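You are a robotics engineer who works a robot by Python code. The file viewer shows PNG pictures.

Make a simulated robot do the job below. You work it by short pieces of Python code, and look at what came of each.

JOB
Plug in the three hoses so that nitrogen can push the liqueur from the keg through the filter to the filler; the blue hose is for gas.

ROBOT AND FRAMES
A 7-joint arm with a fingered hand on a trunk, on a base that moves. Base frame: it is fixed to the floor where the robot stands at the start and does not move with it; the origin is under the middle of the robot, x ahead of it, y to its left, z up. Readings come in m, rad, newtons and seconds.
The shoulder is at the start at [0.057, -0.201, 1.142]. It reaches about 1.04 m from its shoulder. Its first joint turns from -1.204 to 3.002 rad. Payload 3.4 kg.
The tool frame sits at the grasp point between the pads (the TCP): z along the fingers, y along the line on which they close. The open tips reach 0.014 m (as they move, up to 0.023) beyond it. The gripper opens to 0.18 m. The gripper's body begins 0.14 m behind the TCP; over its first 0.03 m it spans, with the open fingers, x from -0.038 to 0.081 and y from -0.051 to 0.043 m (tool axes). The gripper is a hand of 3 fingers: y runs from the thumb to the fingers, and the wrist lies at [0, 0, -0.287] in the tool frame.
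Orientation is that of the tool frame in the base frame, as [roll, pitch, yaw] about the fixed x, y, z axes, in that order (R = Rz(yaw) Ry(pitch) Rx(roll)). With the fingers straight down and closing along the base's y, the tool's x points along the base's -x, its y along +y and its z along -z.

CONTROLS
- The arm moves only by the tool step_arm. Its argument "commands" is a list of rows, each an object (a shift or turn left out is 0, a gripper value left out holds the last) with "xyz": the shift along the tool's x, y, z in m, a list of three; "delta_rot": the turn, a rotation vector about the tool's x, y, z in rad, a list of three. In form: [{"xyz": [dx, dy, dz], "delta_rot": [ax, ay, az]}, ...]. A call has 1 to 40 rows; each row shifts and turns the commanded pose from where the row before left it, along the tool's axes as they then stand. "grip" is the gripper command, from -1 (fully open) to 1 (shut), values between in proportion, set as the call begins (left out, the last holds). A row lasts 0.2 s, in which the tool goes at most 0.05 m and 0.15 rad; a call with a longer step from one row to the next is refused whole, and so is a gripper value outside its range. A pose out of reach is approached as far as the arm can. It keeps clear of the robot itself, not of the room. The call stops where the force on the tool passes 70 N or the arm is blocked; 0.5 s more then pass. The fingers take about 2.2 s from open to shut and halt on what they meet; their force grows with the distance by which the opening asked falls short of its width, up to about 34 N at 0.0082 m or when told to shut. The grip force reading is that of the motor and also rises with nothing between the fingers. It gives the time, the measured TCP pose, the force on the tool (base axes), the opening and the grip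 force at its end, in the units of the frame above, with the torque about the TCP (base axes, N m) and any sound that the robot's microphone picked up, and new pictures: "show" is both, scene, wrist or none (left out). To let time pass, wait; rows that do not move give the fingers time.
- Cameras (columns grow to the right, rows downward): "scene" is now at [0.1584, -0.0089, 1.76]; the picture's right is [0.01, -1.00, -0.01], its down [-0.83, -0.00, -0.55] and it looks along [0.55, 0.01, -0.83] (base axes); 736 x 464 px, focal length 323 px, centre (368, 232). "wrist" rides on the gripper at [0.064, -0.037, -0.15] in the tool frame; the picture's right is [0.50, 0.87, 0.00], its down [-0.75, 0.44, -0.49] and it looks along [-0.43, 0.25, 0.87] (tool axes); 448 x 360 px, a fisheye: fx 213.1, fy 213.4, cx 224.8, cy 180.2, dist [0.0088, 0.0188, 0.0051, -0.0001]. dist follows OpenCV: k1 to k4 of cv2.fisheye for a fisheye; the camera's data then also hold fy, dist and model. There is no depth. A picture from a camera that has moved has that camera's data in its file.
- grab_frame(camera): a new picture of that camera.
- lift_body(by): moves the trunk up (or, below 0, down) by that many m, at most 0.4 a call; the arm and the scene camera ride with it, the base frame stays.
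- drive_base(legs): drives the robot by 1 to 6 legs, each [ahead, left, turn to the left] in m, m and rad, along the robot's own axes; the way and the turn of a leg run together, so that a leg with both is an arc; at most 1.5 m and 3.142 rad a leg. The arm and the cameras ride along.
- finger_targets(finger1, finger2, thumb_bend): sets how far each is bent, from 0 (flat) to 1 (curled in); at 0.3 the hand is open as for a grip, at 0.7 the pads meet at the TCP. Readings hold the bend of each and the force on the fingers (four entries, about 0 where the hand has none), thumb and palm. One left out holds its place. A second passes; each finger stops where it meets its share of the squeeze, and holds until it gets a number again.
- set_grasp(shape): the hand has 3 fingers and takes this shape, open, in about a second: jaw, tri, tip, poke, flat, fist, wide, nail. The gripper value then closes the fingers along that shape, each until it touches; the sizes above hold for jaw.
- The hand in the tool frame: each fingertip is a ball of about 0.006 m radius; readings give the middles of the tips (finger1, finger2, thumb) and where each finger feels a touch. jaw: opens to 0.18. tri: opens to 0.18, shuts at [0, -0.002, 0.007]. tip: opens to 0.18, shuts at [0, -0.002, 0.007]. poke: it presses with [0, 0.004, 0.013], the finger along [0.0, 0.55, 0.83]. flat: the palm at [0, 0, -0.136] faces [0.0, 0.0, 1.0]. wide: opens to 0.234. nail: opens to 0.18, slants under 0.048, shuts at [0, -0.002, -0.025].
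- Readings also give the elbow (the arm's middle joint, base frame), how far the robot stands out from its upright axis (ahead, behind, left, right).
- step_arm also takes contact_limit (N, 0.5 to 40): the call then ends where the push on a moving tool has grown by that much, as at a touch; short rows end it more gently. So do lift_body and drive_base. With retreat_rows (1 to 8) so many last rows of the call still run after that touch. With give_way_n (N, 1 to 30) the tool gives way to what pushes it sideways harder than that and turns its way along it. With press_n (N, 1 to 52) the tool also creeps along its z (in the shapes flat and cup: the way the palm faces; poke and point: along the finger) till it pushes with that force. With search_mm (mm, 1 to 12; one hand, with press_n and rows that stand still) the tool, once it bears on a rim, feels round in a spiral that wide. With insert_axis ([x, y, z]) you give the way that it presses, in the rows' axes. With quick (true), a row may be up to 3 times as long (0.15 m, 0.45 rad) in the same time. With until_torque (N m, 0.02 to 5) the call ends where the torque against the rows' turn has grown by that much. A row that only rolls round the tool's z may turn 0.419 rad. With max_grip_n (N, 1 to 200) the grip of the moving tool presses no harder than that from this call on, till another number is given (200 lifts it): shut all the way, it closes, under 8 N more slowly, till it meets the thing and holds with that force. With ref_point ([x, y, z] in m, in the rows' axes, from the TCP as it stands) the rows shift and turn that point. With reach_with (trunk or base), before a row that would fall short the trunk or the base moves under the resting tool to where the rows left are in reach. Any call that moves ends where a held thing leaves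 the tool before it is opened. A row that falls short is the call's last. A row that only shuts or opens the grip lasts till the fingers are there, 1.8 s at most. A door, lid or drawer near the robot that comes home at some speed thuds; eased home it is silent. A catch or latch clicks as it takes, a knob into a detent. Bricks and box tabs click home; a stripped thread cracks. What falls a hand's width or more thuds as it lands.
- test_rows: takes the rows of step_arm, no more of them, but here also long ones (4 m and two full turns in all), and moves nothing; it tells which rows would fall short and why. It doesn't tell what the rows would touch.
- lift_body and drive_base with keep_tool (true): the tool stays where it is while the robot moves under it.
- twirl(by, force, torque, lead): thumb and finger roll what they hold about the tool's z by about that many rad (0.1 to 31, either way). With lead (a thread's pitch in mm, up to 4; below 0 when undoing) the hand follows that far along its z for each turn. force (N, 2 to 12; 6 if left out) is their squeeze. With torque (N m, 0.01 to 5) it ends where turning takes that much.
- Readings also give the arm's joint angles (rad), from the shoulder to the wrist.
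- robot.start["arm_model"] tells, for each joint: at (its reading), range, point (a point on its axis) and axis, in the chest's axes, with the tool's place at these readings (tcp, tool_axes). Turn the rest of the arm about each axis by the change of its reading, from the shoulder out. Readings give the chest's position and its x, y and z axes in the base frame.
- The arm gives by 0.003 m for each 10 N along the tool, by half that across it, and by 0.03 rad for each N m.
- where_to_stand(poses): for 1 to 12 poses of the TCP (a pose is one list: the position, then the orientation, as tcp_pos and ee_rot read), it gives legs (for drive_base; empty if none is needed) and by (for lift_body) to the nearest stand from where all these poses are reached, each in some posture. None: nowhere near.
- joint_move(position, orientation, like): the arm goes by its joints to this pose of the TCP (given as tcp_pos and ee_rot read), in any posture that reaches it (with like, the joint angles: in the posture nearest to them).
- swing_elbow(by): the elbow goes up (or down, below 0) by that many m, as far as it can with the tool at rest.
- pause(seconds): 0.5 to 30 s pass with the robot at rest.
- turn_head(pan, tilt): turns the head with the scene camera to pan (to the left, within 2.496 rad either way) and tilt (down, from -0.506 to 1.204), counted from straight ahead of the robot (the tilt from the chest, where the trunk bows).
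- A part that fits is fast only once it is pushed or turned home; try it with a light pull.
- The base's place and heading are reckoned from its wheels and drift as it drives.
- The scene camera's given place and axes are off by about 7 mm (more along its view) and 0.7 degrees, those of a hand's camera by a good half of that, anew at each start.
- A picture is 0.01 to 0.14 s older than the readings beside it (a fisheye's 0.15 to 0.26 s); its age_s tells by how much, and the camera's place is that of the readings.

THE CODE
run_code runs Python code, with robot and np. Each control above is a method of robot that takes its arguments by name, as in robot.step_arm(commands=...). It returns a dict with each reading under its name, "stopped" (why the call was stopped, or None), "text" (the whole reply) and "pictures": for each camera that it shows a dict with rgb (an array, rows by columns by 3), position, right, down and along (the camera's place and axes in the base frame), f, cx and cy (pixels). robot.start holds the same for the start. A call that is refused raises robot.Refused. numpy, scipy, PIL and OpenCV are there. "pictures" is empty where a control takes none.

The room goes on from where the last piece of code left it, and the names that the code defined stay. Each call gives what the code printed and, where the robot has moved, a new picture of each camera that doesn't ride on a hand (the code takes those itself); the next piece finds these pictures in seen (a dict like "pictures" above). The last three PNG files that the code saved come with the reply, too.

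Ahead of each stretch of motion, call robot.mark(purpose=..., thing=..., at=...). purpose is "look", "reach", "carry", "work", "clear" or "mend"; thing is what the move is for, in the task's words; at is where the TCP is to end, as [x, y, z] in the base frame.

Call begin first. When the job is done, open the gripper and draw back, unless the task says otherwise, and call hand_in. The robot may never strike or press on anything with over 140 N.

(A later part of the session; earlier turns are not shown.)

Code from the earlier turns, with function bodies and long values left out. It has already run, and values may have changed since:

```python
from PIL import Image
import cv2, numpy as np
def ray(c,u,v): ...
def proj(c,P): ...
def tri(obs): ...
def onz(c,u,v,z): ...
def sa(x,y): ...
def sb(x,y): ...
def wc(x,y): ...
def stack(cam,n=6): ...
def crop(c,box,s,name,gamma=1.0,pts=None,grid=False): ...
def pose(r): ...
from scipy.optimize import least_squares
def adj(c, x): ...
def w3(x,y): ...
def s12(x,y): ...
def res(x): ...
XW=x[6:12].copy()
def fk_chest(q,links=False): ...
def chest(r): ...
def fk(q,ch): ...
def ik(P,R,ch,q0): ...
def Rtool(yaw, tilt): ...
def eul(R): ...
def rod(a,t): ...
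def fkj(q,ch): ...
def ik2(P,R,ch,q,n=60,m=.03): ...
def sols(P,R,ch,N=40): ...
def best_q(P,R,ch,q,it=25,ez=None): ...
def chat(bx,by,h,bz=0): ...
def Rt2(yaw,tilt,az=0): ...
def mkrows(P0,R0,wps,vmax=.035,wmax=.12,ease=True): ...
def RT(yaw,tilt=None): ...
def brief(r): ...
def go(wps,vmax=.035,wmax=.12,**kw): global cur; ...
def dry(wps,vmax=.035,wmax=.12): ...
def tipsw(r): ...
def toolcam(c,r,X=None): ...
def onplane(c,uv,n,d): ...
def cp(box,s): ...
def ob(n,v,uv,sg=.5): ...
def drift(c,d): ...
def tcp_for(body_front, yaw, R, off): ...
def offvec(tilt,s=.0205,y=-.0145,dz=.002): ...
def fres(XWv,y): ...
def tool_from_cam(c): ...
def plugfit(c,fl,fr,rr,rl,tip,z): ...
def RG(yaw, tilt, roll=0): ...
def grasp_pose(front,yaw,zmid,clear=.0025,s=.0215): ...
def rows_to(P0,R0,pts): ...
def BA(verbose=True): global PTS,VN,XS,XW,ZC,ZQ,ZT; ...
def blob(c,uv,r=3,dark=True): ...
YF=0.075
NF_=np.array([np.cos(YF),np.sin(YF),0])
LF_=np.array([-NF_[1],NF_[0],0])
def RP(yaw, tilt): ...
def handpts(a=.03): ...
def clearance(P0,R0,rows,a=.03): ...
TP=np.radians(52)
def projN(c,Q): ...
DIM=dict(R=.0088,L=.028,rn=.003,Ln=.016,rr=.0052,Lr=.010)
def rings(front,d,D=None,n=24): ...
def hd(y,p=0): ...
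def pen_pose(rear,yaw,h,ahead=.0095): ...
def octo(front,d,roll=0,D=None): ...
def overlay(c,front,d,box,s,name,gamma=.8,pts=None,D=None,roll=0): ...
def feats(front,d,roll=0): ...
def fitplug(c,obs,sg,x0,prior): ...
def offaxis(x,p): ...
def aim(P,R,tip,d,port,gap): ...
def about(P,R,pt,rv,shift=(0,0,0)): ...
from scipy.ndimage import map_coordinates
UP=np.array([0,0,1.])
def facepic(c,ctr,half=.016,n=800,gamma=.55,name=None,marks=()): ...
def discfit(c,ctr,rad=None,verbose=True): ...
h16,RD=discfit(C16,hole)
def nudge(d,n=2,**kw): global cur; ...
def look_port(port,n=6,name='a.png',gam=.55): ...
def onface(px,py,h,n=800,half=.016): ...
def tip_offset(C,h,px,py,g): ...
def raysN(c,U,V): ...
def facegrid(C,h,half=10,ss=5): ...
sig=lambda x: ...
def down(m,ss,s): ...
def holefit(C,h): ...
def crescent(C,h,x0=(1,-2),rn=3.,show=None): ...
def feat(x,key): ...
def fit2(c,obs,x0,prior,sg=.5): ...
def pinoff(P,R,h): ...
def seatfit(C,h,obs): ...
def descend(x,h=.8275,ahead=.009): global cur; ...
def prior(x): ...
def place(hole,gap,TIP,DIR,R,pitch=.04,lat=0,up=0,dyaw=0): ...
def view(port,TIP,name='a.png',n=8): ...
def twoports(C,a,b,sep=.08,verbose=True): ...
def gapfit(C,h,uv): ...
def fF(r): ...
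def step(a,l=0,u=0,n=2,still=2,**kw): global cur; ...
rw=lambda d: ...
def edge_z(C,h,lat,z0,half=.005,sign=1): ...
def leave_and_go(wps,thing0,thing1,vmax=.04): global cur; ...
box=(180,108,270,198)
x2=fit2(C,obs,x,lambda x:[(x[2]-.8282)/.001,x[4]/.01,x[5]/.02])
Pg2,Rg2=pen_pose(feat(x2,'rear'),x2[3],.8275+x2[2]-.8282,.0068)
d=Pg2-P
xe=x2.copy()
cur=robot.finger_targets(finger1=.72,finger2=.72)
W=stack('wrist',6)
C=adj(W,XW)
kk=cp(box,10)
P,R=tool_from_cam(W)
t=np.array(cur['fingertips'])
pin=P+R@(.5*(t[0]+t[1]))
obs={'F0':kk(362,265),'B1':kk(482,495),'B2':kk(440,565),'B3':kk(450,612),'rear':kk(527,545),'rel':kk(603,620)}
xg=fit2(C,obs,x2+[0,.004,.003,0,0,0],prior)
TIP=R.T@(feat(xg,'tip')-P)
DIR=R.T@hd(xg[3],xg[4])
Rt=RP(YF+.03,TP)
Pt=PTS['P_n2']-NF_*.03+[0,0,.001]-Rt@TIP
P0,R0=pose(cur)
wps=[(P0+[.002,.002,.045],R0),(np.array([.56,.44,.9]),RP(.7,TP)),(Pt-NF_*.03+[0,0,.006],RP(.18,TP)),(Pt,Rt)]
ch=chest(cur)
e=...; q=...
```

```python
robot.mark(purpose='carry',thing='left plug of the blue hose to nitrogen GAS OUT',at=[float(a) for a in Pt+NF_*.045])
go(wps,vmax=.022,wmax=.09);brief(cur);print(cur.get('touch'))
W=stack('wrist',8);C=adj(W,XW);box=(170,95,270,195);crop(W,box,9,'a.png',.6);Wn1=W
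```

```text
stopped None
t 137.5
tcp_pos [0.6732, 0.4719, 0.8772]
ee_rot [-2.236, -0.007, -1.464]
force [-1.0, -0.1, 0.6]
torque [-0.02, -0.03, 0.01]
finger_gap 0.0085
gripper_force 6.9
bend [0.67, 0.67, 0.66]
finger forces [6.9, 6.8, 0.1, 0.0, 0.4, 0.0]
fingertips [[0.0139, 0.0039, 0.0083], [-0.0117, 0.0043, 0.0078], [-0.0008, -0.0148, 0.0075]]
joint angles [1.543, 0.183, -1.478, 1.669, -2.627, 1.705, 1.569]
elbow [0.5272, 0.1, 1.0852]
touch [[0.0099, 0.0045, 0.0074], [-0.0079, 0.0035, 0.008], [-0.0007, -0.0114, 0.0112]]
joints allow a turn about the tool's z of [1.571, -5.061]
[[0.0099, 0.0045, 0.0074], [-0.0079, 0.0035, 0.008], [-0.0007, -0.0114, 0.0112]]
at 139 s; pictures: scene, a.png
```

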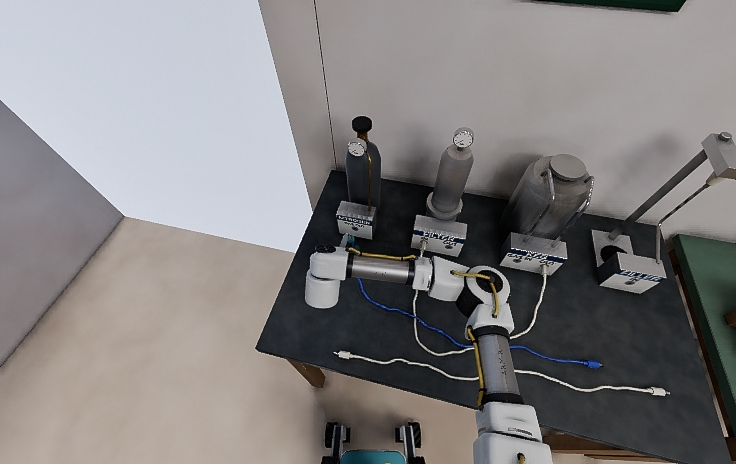

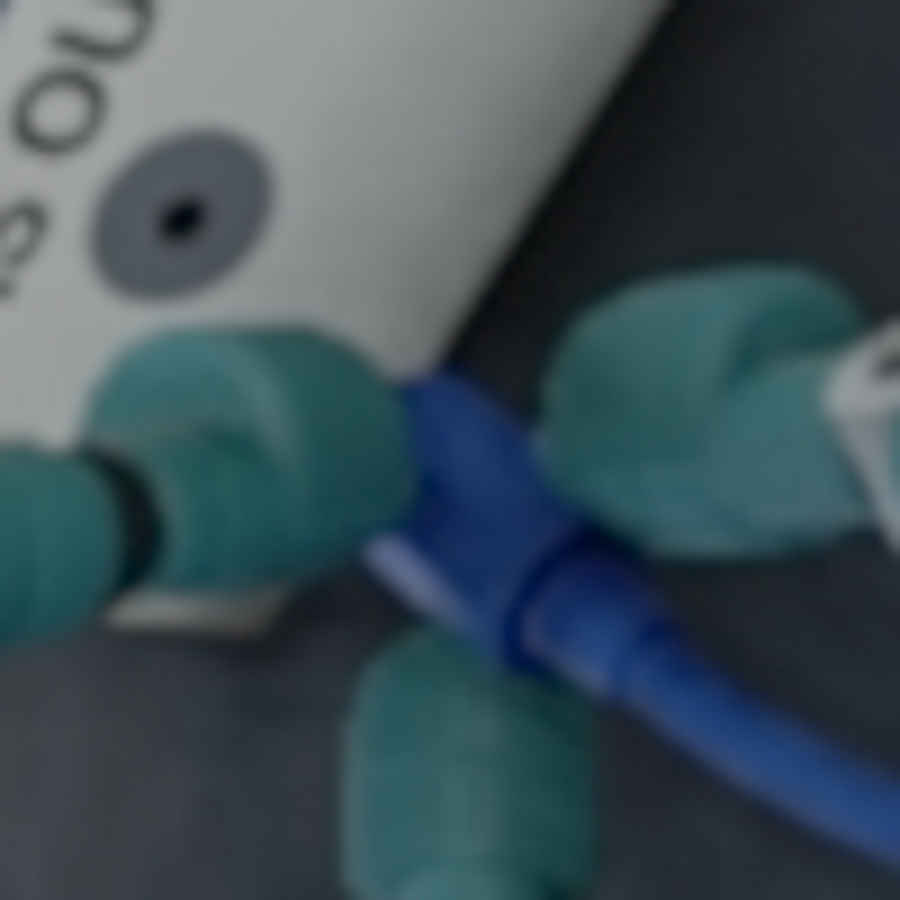

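```python
def oneport(C,h,lat_t=np.linspace(-.045,-.012,12),lat_b=np.linspace(-.048,-.025,12),verbose=True):
    c=C['position']
    for i in range(3):
        h,_=discfit(C,h,RD,False)
        t_=edge_z(C,h,lat_t,.0338,.004,-1);b_=edge_z(C,h,lat_b,-.048,.005,1)
        zt,zb=np.median(t_[:,1]),np.median(b_[:,1]);k=.08175/(zt-zb);h=c+(h-c)*k
    if verbose:print('top',len(t_),zt.round(5),'bottom',len(b_),zb.round(5),'k',k.round(4),'hole',h)
    return h
kk=cp(box,9);P,R=tool_from_cam(W)
h0=onplane(C,kk(180,218),NF_,PTS['P_n2']@NF_);print(h0,PTS['P_n2'])
h=oneport(C,h0);discfit(C,h)
t=np.array(cur['fingertips']);pin=P+R@(.5*(t[0]+t[1]))
obs={'F0':kk(412,378),'F7':kk(462,372),'B1':kk(535,560),'B2':kk(498,625),'B3':kk(510,668),'rear':kk(578,605),'rel':kk(650,668)}
d0=R@DIR;x0=np.r_[P+R@TIP-DIM['Ln']*d0,np.arctan2(d0[1],d0[0]),np.arcsin(d0[2]),0];print(x0)
xg=fit2(C,obs,x0,prior)
a=overlay(C,xg[:3],hd(xg[3],xg[4]),np.array(box),9,None,.5,roll=xg[5]);b=crop(W,box,9,None,.45)
Image.fromarray(np.hstack([a,b])).save('a.png')
print('tip in tool',R.T@(feat(xg,'tip')-P),'dir',R.T@hd(xg[3],xg[4]),'pin-rear',pin-feat(xg,'rear'))
e=feat(xg,'tip')-h;print(e@NF_,e@LF_,e[2]);print(cur['touch'])
facepic(C,h,half=.07,n=840,gamma=.7,name='b.png');
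```

```text
[0.7457 0.4808 0.8723] [0.7458 0.48   0.8693]
top 12 0.03366 bottom 12 -0.04809 k 1.0001 hole [0.7484 0.482  0.8699]
disc [0.7484 0.4821 0.8699] r 0.0118 n 67 rms mm 0.08
[0.7002 0.4748 0.8702 0.1204 0.0403 0.    ]
plug [0.6991 0.4759 0.8699 0.1973 0.0391 0.0068] sd [0.0138 0.0193 0.0331] res [ 0.1 -2.5  0.1  1.4 -0.1 -0.2  0.   0.6  0.   2.1  0.1 -0.9  0.  -1.1
  0.6  0.1]
tip in tool [-0.0026 -0.0197  0.0377] dir [-0.0899 -0.6461  0.7579] pin-rear [0.0049 0.0007 0.0013]
-0.034542906538214097 -0.0005719794990074651 0.0006323734570765627
[[0.0099, 0.0045, 0.0074], [-0.0079, 0.0035, 0.008], [-0.0007, -0.0114, 0.0112]]
at 139 s; pictures: a.png, b.png
```

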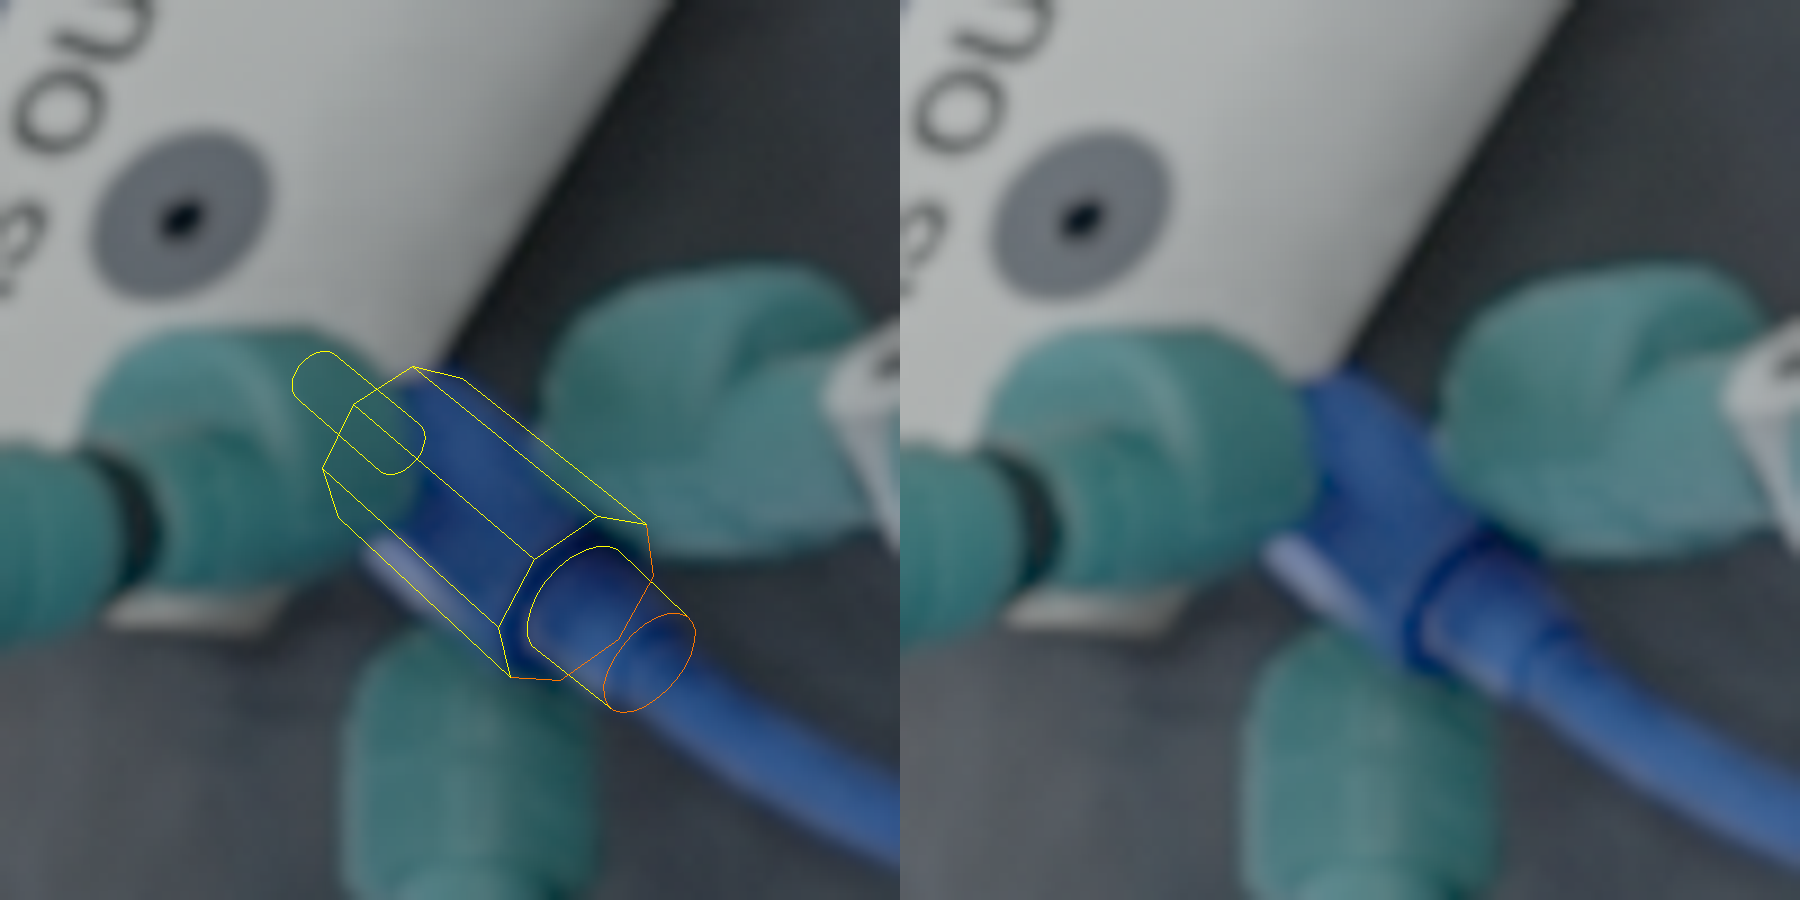

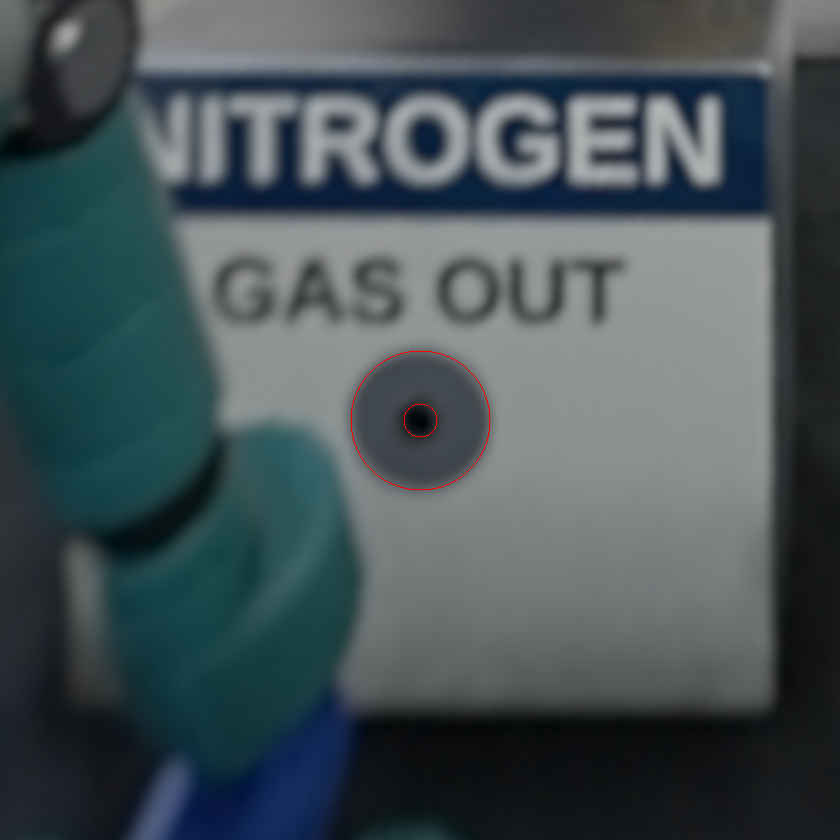

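```python
def mkprior(P,R,pin_t,th_t,sp=.0004,st=.0006):
    pin=P+R@np.array(pin_t);th=P+R@np.array(th_t)
    def pr(x):
        d=hd(x[3],x[4]);u=np.cross(d,UP);u/=np.linalg.norm(u);v=np.cross(u,d)
        return [(pin-x[:3])@u/sp,((th-x[:3])@v-.0086)/st,x[5]/.15]
    return pr
pr=mkprior(P,R,[.0009,.004,.0078],[-.0005,-.0112,.0112])
obs={'F0':kk(412,378),'F7':kk(462,372),'B1':kk(535,560),'B2':kk(498,625),'B3':kk(510,668),'rear':kk(578,605),'rel':kk(650,668)}
xg2=fit2(C,obs,x0,pr,sg=.7)
print('tip in tool',R.T@(feat(xg2,'tip')-P),'dir',R.T@hd(xg2[3],xg2[4]),'pin-rear',pin-feat(xg2,'rear'))
bx=(195,125,255,185)
a=overlay(C,xg2[:3],hd(xg2[3],xg2[4]),np.array(bx),14,None,.5,roll=xg2[5])
im=crop(W,bx,14,None,1.0).astype(float);b=np.clip((im[...,2]-im[...,1]*.9)*4,0,255);g_=np.clip(im.mean(2)*4-60,0,255)
Image.fromarray(np.hstack([a,np.dstack([g_,g_,g_]).astype(np.uint8)])).save('a.png')
```

```text
plug [ 0.698   0.4754  0.8716  0.2     0.0463 -0.0278] sd [0.0187 0.0258 0.0418] res [-0.2 -1.9 -0.4  1.2  0.1 -0.2 -0.1  0.4 -0.4  1.8 -0.1 -0.3  0.1 -0.3
 -0.8  0.7 -0.2]
tip in tool [-0.0022 -0.0204  0.0356] dir [-0.0925 -0.6514  0.753 ] pin-rear [ 0.006   0.0013 -0.0002]
at 139 s; pictures: a.png
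```

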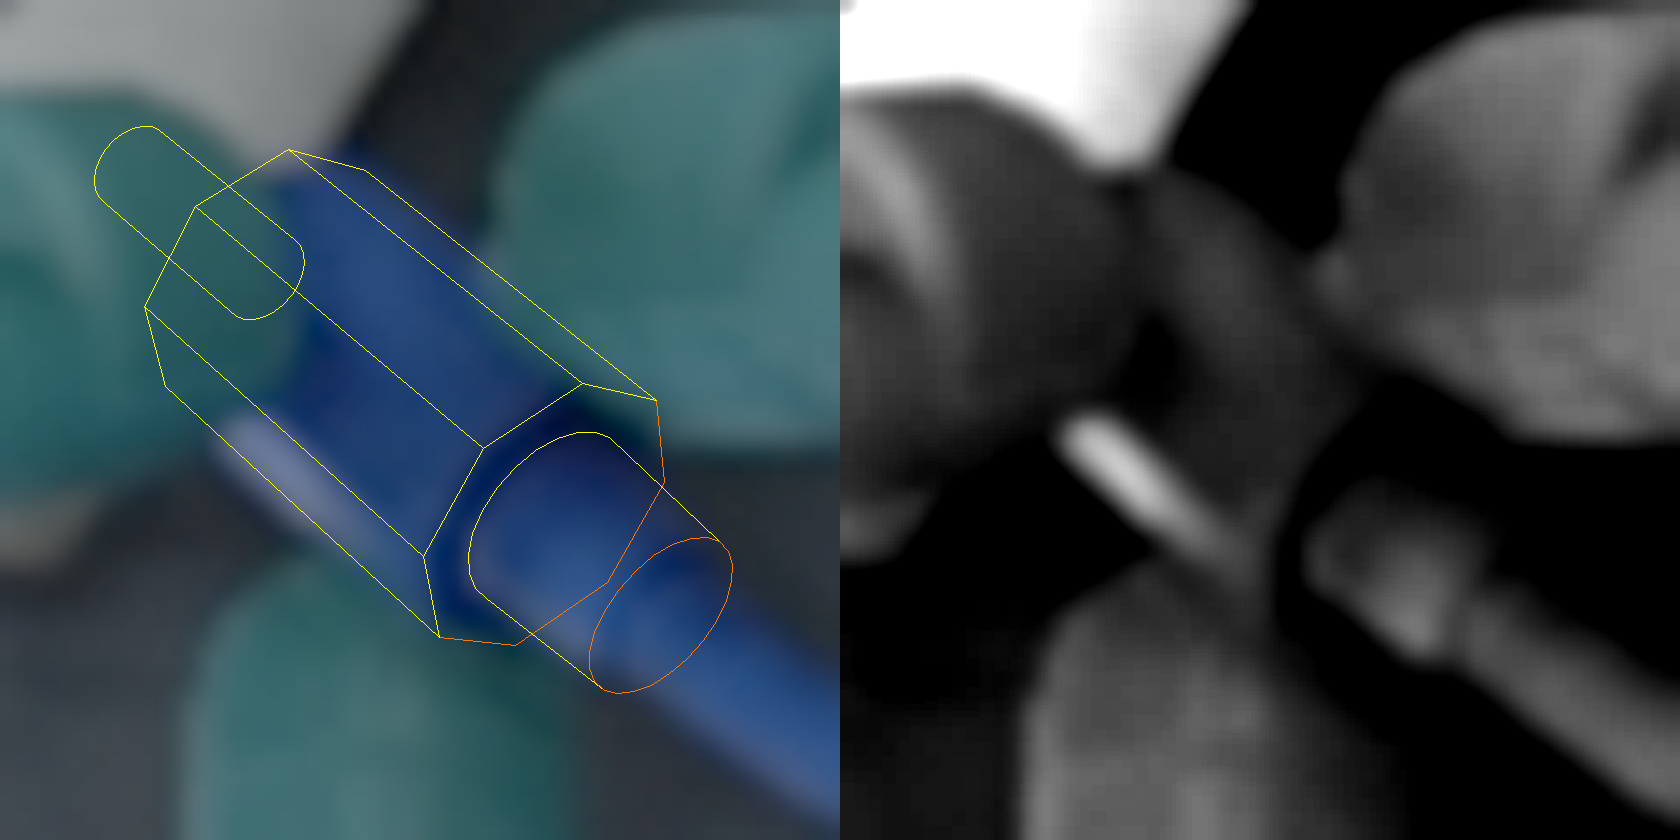

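```python
TIP=np.array([-.0023,-.0201,.0365]);DIR=np.array([-.091,-.649,.755]);DIR/=np.linalg.norm(DIR)
Pt,Rt=place(h,.008,TIP,DIR,R,pitch=.03,dyaw=.015);print(Pt,Rt@DIR)
dry([(Pt,Rt),(Pt+NF_*.025,Rt)],vmax=.008,wmax=.03)
go([(Pt,Rt)],vmax=.008,wmax=.03);brief(cur);print(cur.get('touch'))
W=stack('wrist',8);C=adj(W,XW);P,R=tool_from_cam(W);h=oneport(C,h);Wn2=W
e=P+R@TIP-h;print(e@NF_,e@LF_,e[2])
d=R@DIR;a=overlay(C,P+R@TIP-DIM['Ln']*d,d,np.array(bx)-[5,8,5,8],14,None,.6);b=crop(W,tuple(np.array(bx)-[5,8,5,8]),14,None,.6)
Image.fromarray(np.hstack([a,b])).save('a.png')
```

```text
[0.6994 0.4792 0.8772] [0.9955 0.0898 0.03  ]
8 every row is in reach
fingertips at the last pose, as now bent (base frame): [[0.727, 0.468, 0.87], [0.727, 0.494, 0.87], [0.738, 0.482, 0.885]]
stopped None
t 143.5
tcp_pos [0.6981, 0.4798, 0.8789]
ee_rot [-2.247, -0.006, -1.57]
force [-0.6, -0.4, -0.5]
torque [0.01, -0.02, 0.02]
finger_gap 0.0084
gripper_force 7.4
bend [0.67, 0.67, 0.66]
finger forces [7.2, 6.8, 0.0, 0.0, 0.4, 0.0]
fingertips [[0.0139, 0.0039, 0.0083], [-0.0117, 0.0043, 0.0078], [-0.0008, -0.0148, 0.0075]]
joint angles [1.656, 0.103, -1.597, 1.489, -2.499, 1.649, 1.67]
elbow [0.5214, 0.1283, 1.1245]
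touch [[0.01, 0.0039, 0.0077], [-0.0085, 0.0036, 0.0077], [-0.0005, -0.0106, 0.0128]]
joints allow a turn about the tool's z of [1.571, -5.061]
[[0.01, 0.0039, 0.0077], [-0.0085, 0.0036, 0.0077], [-0.0005, -0.0106, 0.0128]]
top 12 0.03372 bottom 12 -0.04803 k 1.0 hole [0.7474 0.4803 0.8694]
-0.009355556350329692 0.0011809482579029568 0.0019077047348945442
at 145 s; pictures: scene, a.png
```

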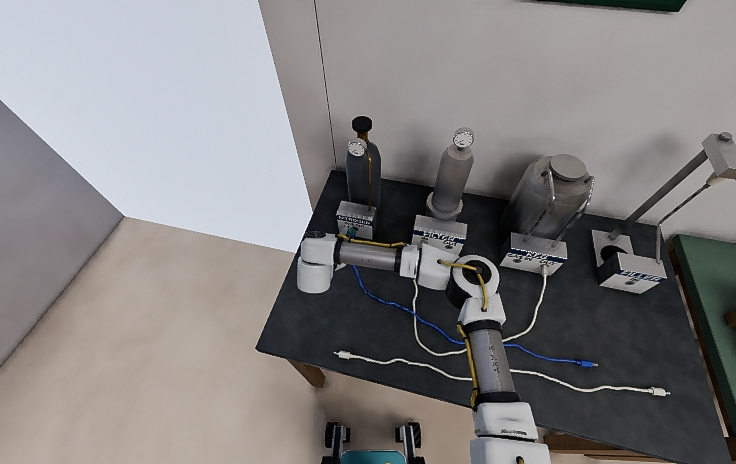

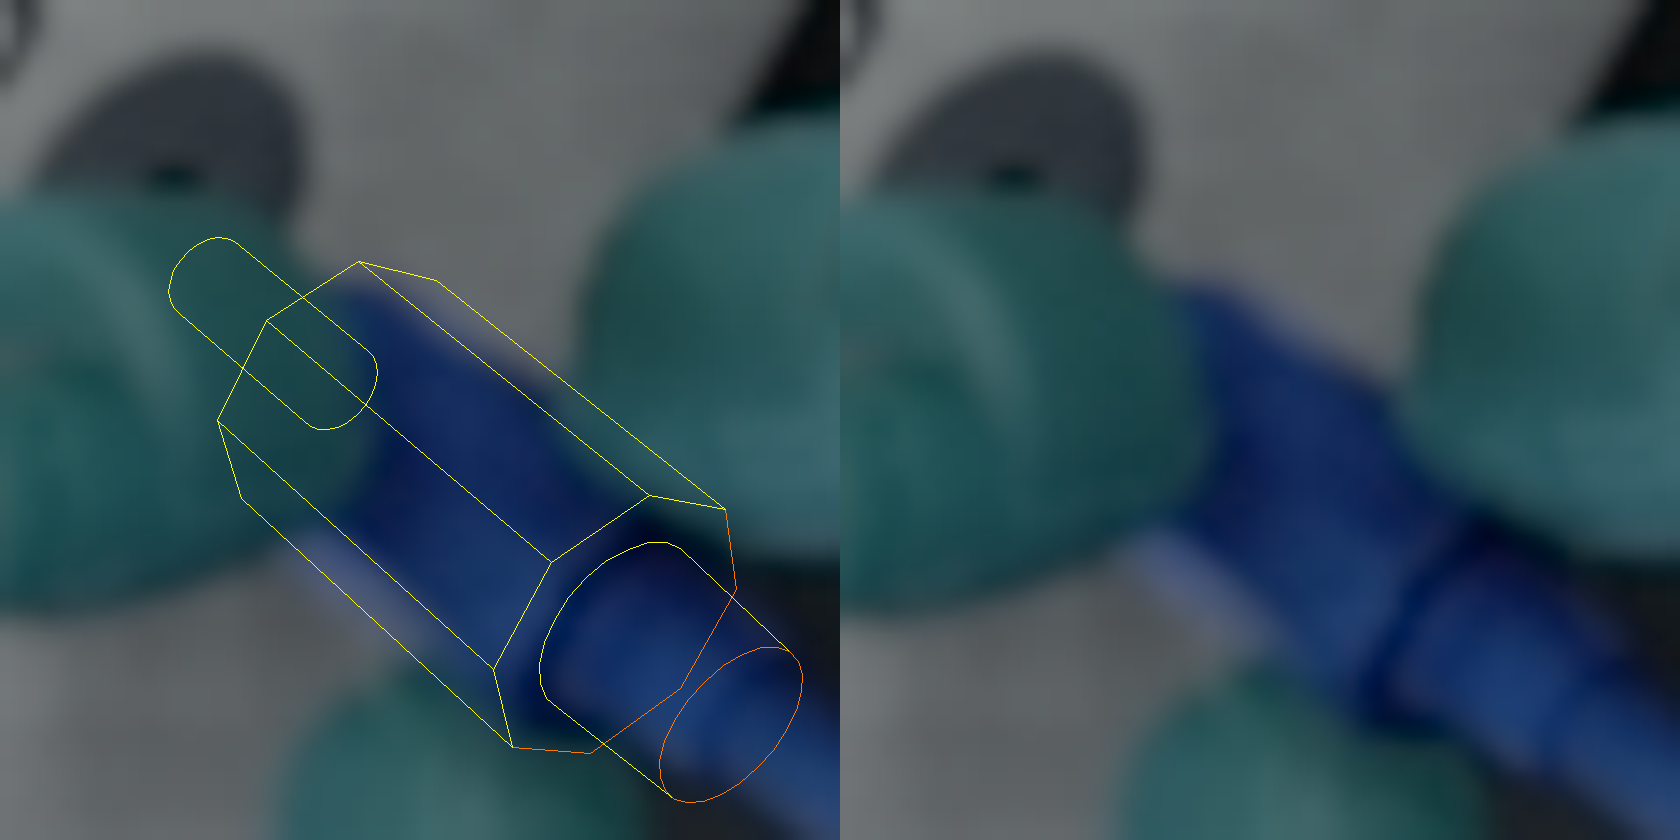

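```python
def fit3(c,obs,edges,x0,prior,sg=.6):
    def r(x):
        o=[(proj(c,feat(x,k))-np.array(v))/sg for k,v in obs.items()]
        for i,uv in edges:
            a,b=proj(c,feat(x,'F%d'%i)),proj(c,feat(x,'B%d'%i));n=np.array([b[1]-a[1],a[0]-b[0]]);n/=np.linalg.norm(n);o.append([(np.array(uv)-a)@n/sg])
        return np.r_[np.concatenate(o),prior(x)]
    s=least_squares(r,x0,x_scale=[.001]*3+[.03]*3);print('plug',s.x,'res',s.fun.round(1));return s.x
bx2=tuple(np.array(bx)-[5,8,5,8]);kk=cp(bx2,14)
pr=mkprior(P,R,[.0008,.004,.0078],[-.0005,-.011,.0117])
obs={'F0':kk(345,282),'B1':kk(553,550),'B2':kk(500,660),'B3':kk(525,735),'rear':kk(622,622),'rel':kk(748,712)}
edges=[(3,kk(290,565)),(3,kk(400,660)),(2,kk(330,528)),(2,kk(440,625)),(7,kk(440,305)),(7,kk(540,375)),(0,kk(450,350))]
x0=np.r_[P+R@TIP-DIM['Ln']*d,np.arctan2(d[1],d[0]),np.arcsin(d[2]),0];print(x0)
xg=fit3(C,obs,edges,x0,pr)
overlay(C,xg[:3],hd(xg[3],xg[4]),np.array(bx2),14,'a.png',.6,roll=xg[5])
print('tip in tool',R.T@(feat(xg,'tip')-P),'dir',R.T@hd(xg[3],xg[4]))
e=feat(xg,'tip')-h;print(e@NF_,e@LF_,e[2])
```

```text
[0.7229 0.4793 0.8708 0.0944 0.0319 0.    ]
plug [ 0.7225  0.4807  0.8712  0.1616  0.0392 -0.0222] res [-0.1 -0.5  0.3  0.2  0.1  0.4 -0.6  1.4  0.1  0.1 -0.7 -0.3  0.1 -0.7
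  0.5 -0.8  0.6  0.2 -0.1 -1.   0.5 -0.1]
tip in tool [-0.0047 -0.0202  0.0358] dir [-0.1575 -0.6497  0.7437]
-0.009682014377019155 0.003596289829409299 0.002433447894203966
at 145 s; pictures: a.png
```

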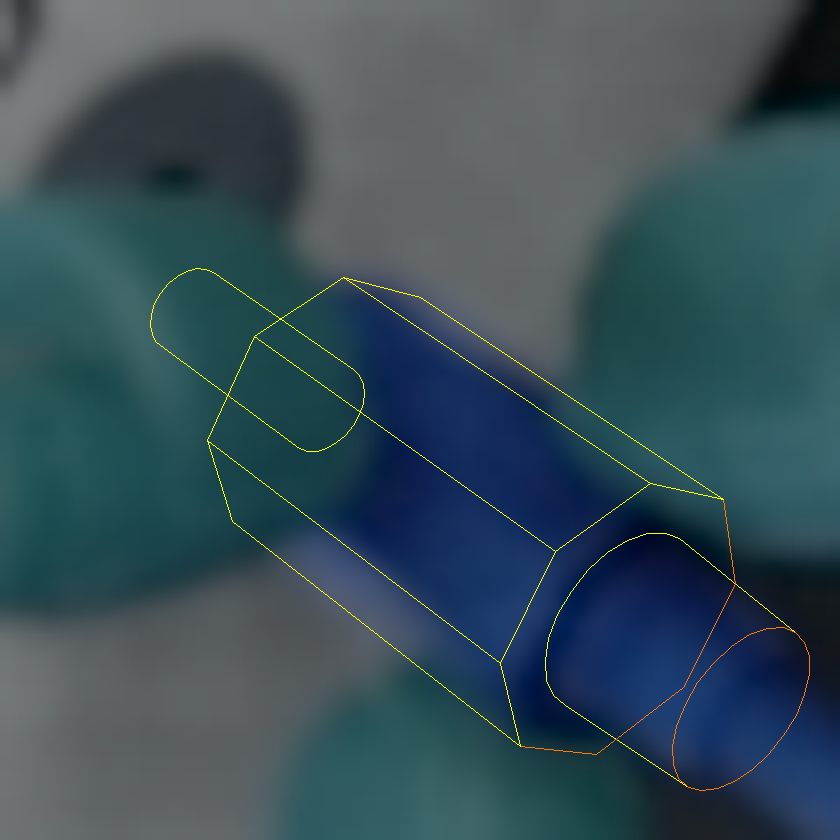

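```python
W=stack('wrist',8)
a=crop(Wn2,bx2,14,None,.6);b=crop(W,bx2,14,None,.6)
C=adj(W,XW);b=overlay(C,xg[:3],hd(xg[3],xg[4]),np.array(bx2),14,None,.6,roll=xg[5])
df=np.clip(128+6*(W['rgb']-Wn2['rgb']),0,255);c=crop({'rgb':df},bx2,14,None,1)
Image.fromarray(np.hstack([b,c])).save('a.png')
```

```text
at 149 s; pictures: a.png
```

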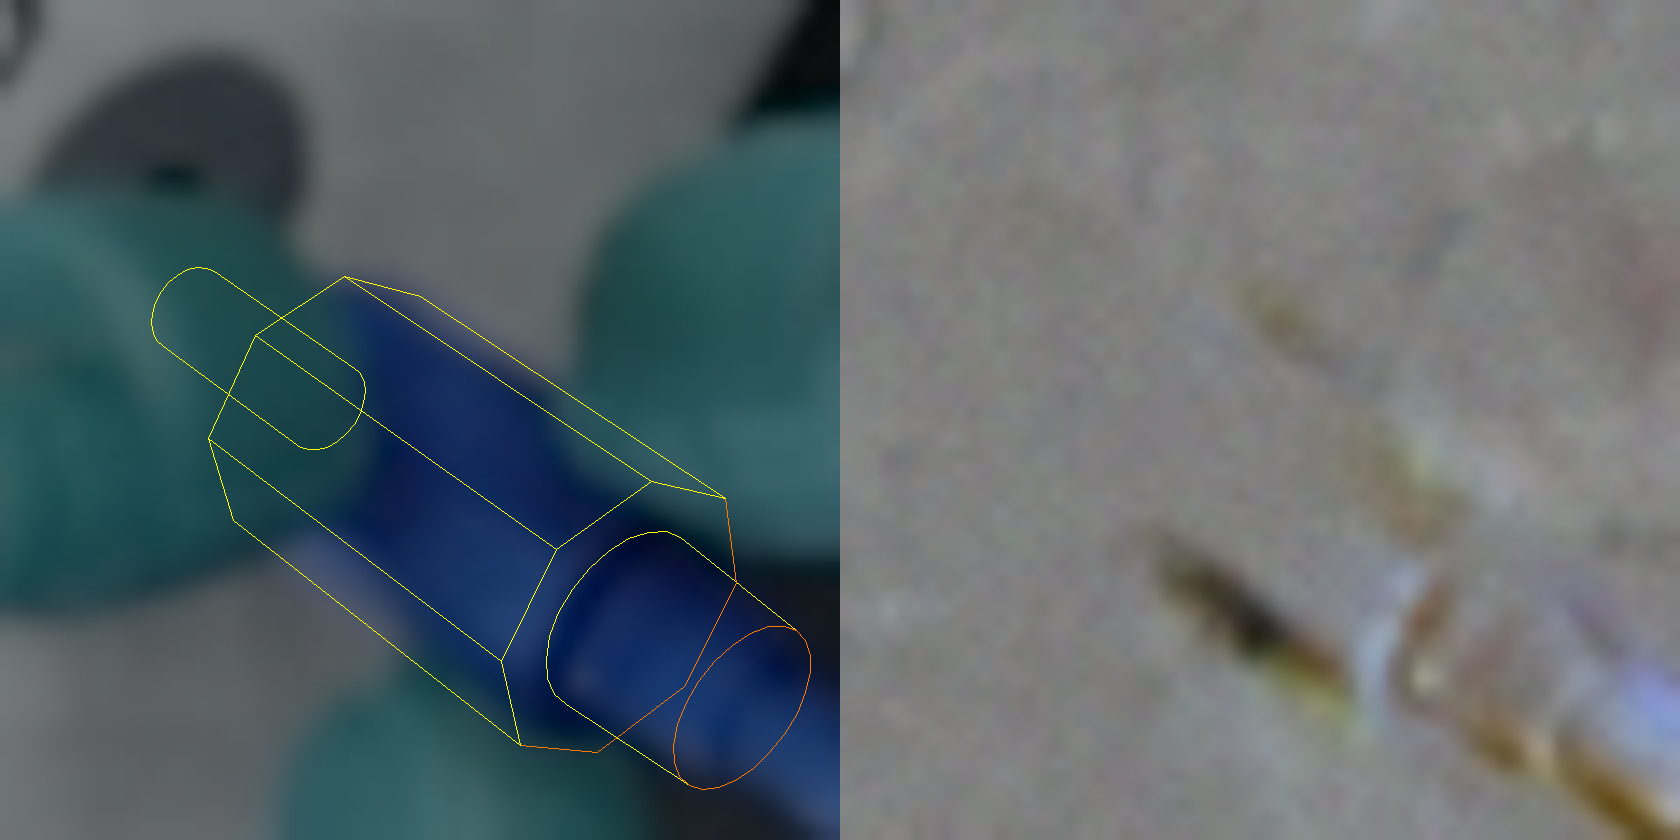

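```python
TIP=R.T@(feat(xg,'tip')-P);DIR=R.T@hd(xg[3],xg[4])
P0,R0=pose(cur)
a=P0+NF_*.006-LF_*.0038-UP*.0026
go([(a,R0),(a+NF_*.007,R0)],vmax=.003,wmax=.03,contact_limit=2.5);print(cur['stopped'],fF(cur),cur['finger forces'],cur['tcp_pos'],cur.get('touch'))
def view2(h,name='a.png',n=6):
    W=stack('wrist',n);C=adj(W,XW);P,R=tool_from_cam(W)
    try:h=oneport(C,h)
    except Exception as ex:print('no fit',ex)
    tip=P+R@TIP;e=tip-h;print('tip off: along %.1f left %.1f up %.1f mm'%(e@NF_*1e3,e@LF_*1e3,e[2]*1e3))
    q=onplane(C,proj(C,tip),NF_,h@NF_);e=q-h;print('in picture: left %.1f up %.1f'%(e@LF_*1e3,e[2]*1e3))
    a=facepic(C,h,n=840,gamma=.55,marks=[q]);d=R@DIR
    b=overlay(C,tip-DIM['Ln']*d,d,np.array(bx2),14,None,.6)
    Image.fromarray(np.hstack([a,b])).save(name);return W,C,h,P,R
W,C,h,P,R=view2(h)
```

```text
stopped in row 6: the force on the tool changed by as much as was asked; the commanded pose now lies on the row's line, as far along as the tool got [-1.   -0.02  0.2 ] [7.2, 7.3, 0.0, 0.0, 0.0, 0.0] [0.71, 0.4763, 0.8739] [[0.0102, 0.0038, 0.0079], [-0.0082, 0.0055, 0.008], None]
no fit too many indices for array: array is 1-dimensional, but 2 were indexed
tip off: along 3.9 left -0.2 up -0.4 mm
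in picture: left -1.7 up 3.0
at 154 s; pictures: scene, a.png
```

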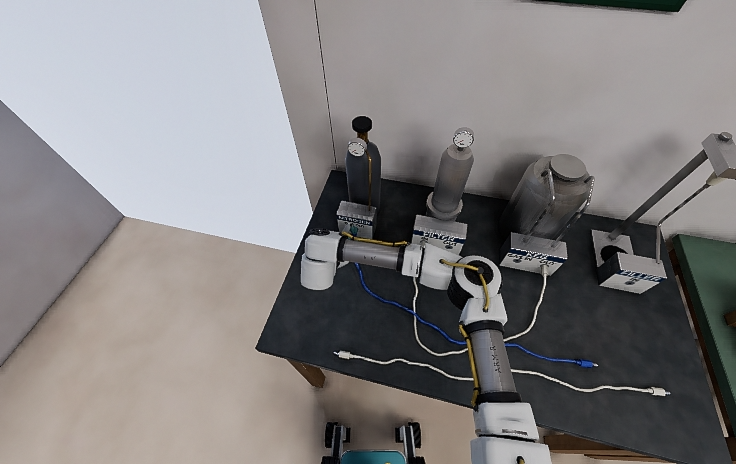

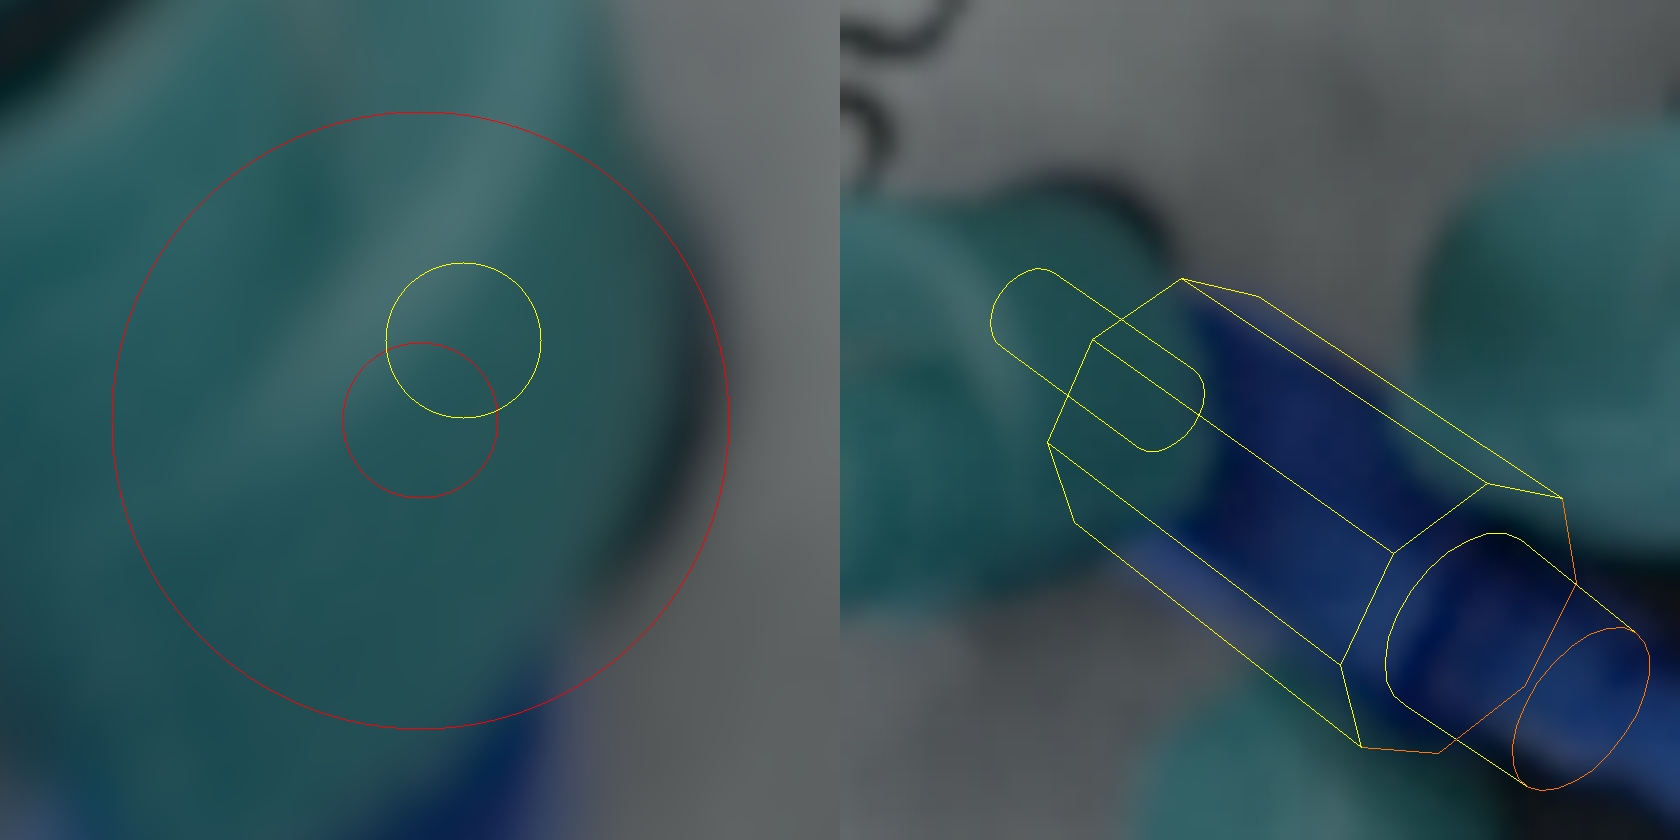

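```python
from scipy.ndimage import gaussian_filter as gf2, binary_dilation
def hp(c):
    g=np.log(c['rgb'].mean(2)+8);return gf2(g,.6)-gf2(g,2.5)
def occl(c):
    a=gf2(c['rgb'],(1,1,0));teal=(a[...,1]-a[...,0]>10)&(a[...,1]>a[...,2]-8);blue=(a[...,2]-a[...,1]>18)
    return teal,blue
def align(Cr,hr,C,h0,lat=(-.062,-.004),up=(-.052,.045)):
    L,U=np.meshgrid(np.arange(lat[0],lat[1],.0006),np.arange(up[0],up[1],.0006));G=L.reshape(-1,1)*LF_+U.reshape(-1,1)*UP;low=U.ravel()<.025
    def smp(im,uv):return map_coordinates(im,[uv[:,1],uv[:,0]],order=1,cval=np.nan)
    ok=np.ones(len(G),bool)
    for c_,h_ in((Cr,hr),(C,h0)):
        t_,b_=occl(c_);uv=projN(c_,h_+G)
        ok&=(smp(binary_dilation(t_,iterations=7).astype(float),uv)<.1)&~((smp(binary_dilation(b_,iterations=6).astype(float),uv)>.1)&low)&(uv[:,1]>6)&(uv[:,0]>6)
    G=G[ok];ref=smp(hp(Cr),projN(Cr,hr+G));im=hp(C)
    f=lambda x:np.r_[np.nan_to_num(smp(im,projN(C,h0+x[:3]+G+np.cross(x[4:7],G)))-x[3]*ref),x[4:7]/.003*.3]
    s=least_squares(f,[0,0,0,1,0,0,0],x_scale=[.001]*3+[.1]+[.003]*3,loss='soft_l1',f_scale=.05,diff_step=None)
    print('align n',ok.sum(),'rms',np.sqrt(np.mean(s.fun**2)).round(4),'of',ref.std().round(4),'hole',h0+s.x[:3],'rot',s.x[4:])
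    return h0+s.x[:3]
Cr=adj(Wn1,XW);hr=oneport(Cr,np.array([.7484,.482,.8699]))
print(align(Cr,hr,adj(Wn2,XW),np.array([.7474,.4803,.8694])+[.001,0,0]),'(check: .7474 .4803 .8694)')
h=align(Cr,hr,C,h);Wn3=W
e=P+R@TIP-h;print(e@NF_,e@LF_,e[2])
W=stack('wrist',8);C=adj(W,XW)
a=crop(W,(195,122,260,187),13,'a.png',.5)
```

```text
top 12 0.03367 bottom 12 -0.04809 k 0.9999 hole [0.7484 0.4821 0.8698]
align n 14295 rms 0.0467 of 0.1751 hole [0.7472 0.4803 0.8695] rot [ 0.0015 -0.0012  0.0043]
[0.7472 0.4803 0.8695] (check: .7474 .4803 .8694)
align n 11621 rms 0.0534 of 0.1841 hole [0.7495 0.4809 0.8702] rot [ 0.0001 -0.0034  0.0004]
0.001759070251276294 -0.0006741969549894504 -0.001257000288966359
at 154 s; pictures: a.png
```

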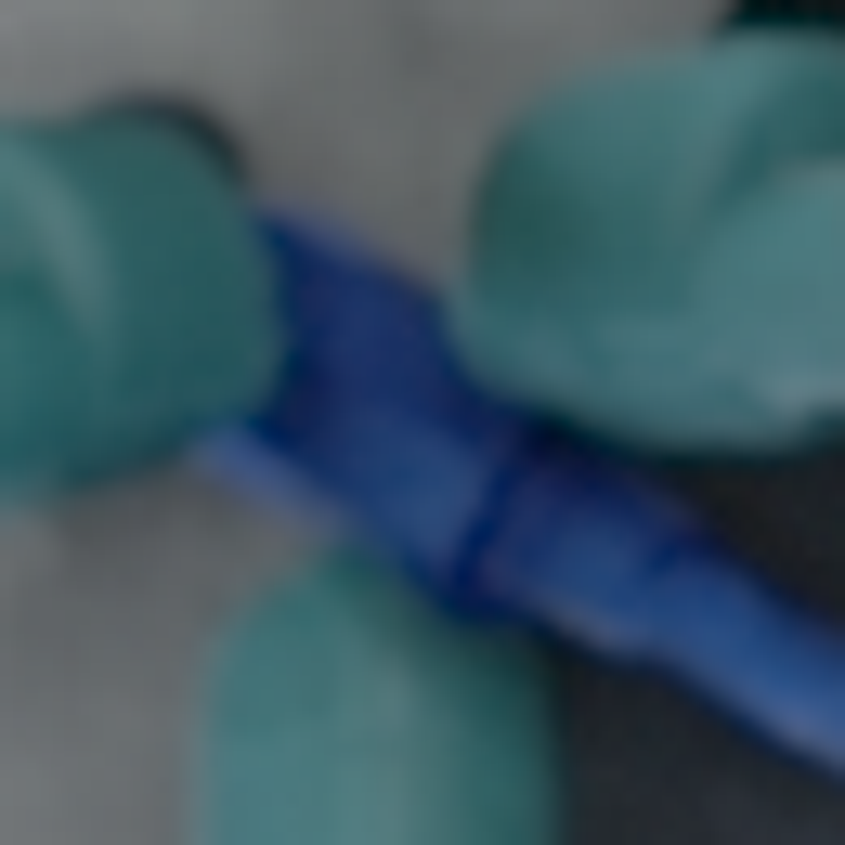

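```python
bx3=(195,122,260,187);kk=cp(bx3,13);P,R=tool_from_cam(W)
pin=P+R@np.array([.001,.0045,.008])
def pr(x):
    d=hd(x[3],x[4]);u=np.cross(d,UP);u/=np.linalg.norm(u);v=np.cross(u,d)
    return [(pin-x[:3])@u/.0005,((pin-x[:3])@v-0)/.001,x[5]/.15]
obs={'B1':kk(508,428),'B2':kk(452,535),'B3':kk(468,600),'rear':kk(570,505),'rel':kk(688,590)}
edges=[(3,kk(200,460)),(3,kk(320,540)),(2,kk(235,425)),(2,kk(350,505)),(7,kk(340,235)),(7,kk(430,290)),(7,kk(290,205)),(0,kk(320,255))]
d=R@DIR;x0=np.r_[P+R@TIP-DIM['Ln']*d,np.arctan2(d[1],d[0]),np.arcsin(d[2]),0];print(x0)
xg=fit3(C,obs,edges,x0,pr)
overlay(C,xg[:3],hd(xg[3],xg[4]),np.array(bx3),13,'a.png',.5,roll=xg[5],pts=[proj(C,h)])
print('tip in tool',R.T@(feat(xg,'tip')-P),'dir',R.T@hd(xg[3],xg[4]))
e=feat(xg,'tip')-h;print(e@NF_,e@LF_,e[2]);e=onplane(C,proj(C,feat(xg,'tip')),NF_,h@NF_)-h;print('on face',e@LF_,e[2])
```

```text
[0.7363 0.478  0.8683 0.1604 0.0406 0.    ]
plug [ 0.7342  0.4787  0.8679  0.2513  0.0826 -0.0714] res [-0.6  1.   0.4  1.1  0.2  3.5 -1.5  0.5 -0.9 -1.7  0.8 -0.2 -0.8 -2.4
  0.6 -0.5  1.2 -1.6 -2.   0.9 -0.5]
tip in tool [-0.0068 -0.0189  0.0338] dir [-0.2455 -0.6698  0.7008]
-0.00048347205507066643 0.0016075289866794673 -0.001068191033426702
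on face 0.001802627346985562 -0.0015073967974379432
at 154 s; pictures: a.png
```

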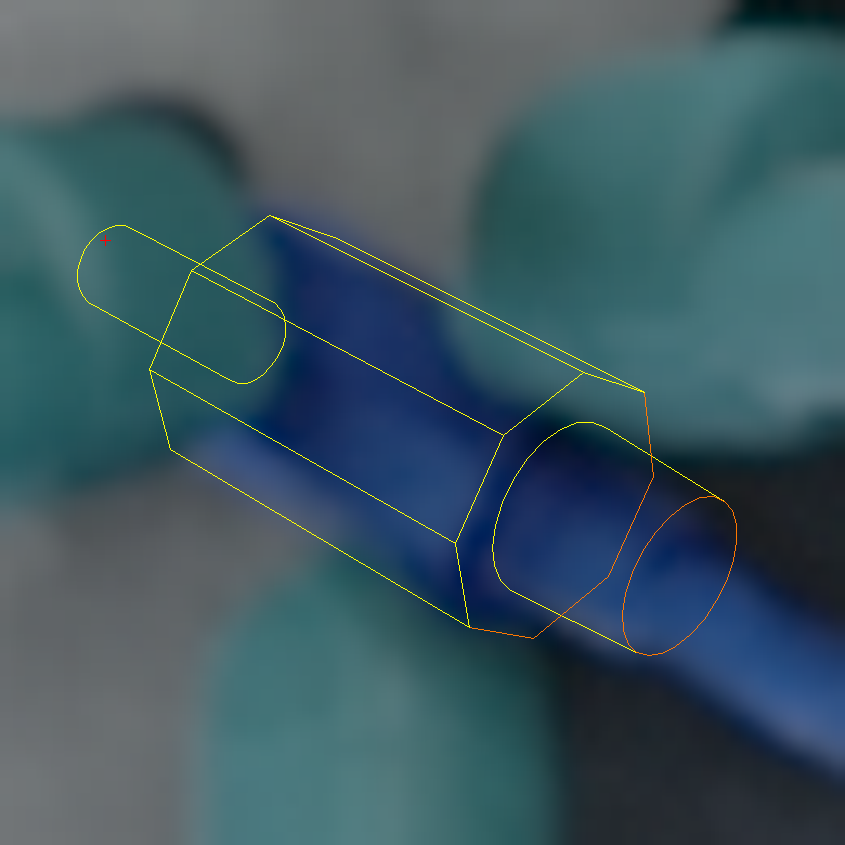

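```python
robot.mark(purpose='look',thing='nipple at nitrogen GAS OUT',at=[float(a) for a in pose(cur)[0]])
cur=robot.finger_targets(thumb_bend=.61);print(fF(cur),cur['finger forces'],cur['fingertips'])
def view3(h,name='a.png',n=6,g=.5,box=(190,117,260,187)):
    W=stack('wrist',n);C=adj(W,XW);P,R=tool_from_cam(W);h=align(Cr,hr,C,h,*ALN)
    a=facepic(C,h,n=800,gamma=g);b=crop(W,box,800/(box[2]-box[0]),None,g,pts=[proj(C,h)])
    Image.fromarray(np.hstack([a,b[:800]])).save(name);return W,C,h,P,R
ALN=((-.062,-.004),(-.052,.045))
W,C,h,P,R=view3(h)
```

```text
[-1.09 -0.1  -0.28] [7.1, 7.4, 0.0, 0.0, 0.0, 0.0] [[0.0139, 0.0039, 0.0083], [-0.0114, 0.0049, 0.0087], [0.0004, -0.0268, 0.007]]
align n 11355 rms 0.0525 of 0.1734 hole [0.7498 0.4809 0.8702] rot [-0.0004 -0.0021  0.0001]
at 155 s; pictures: scene, a.png
```

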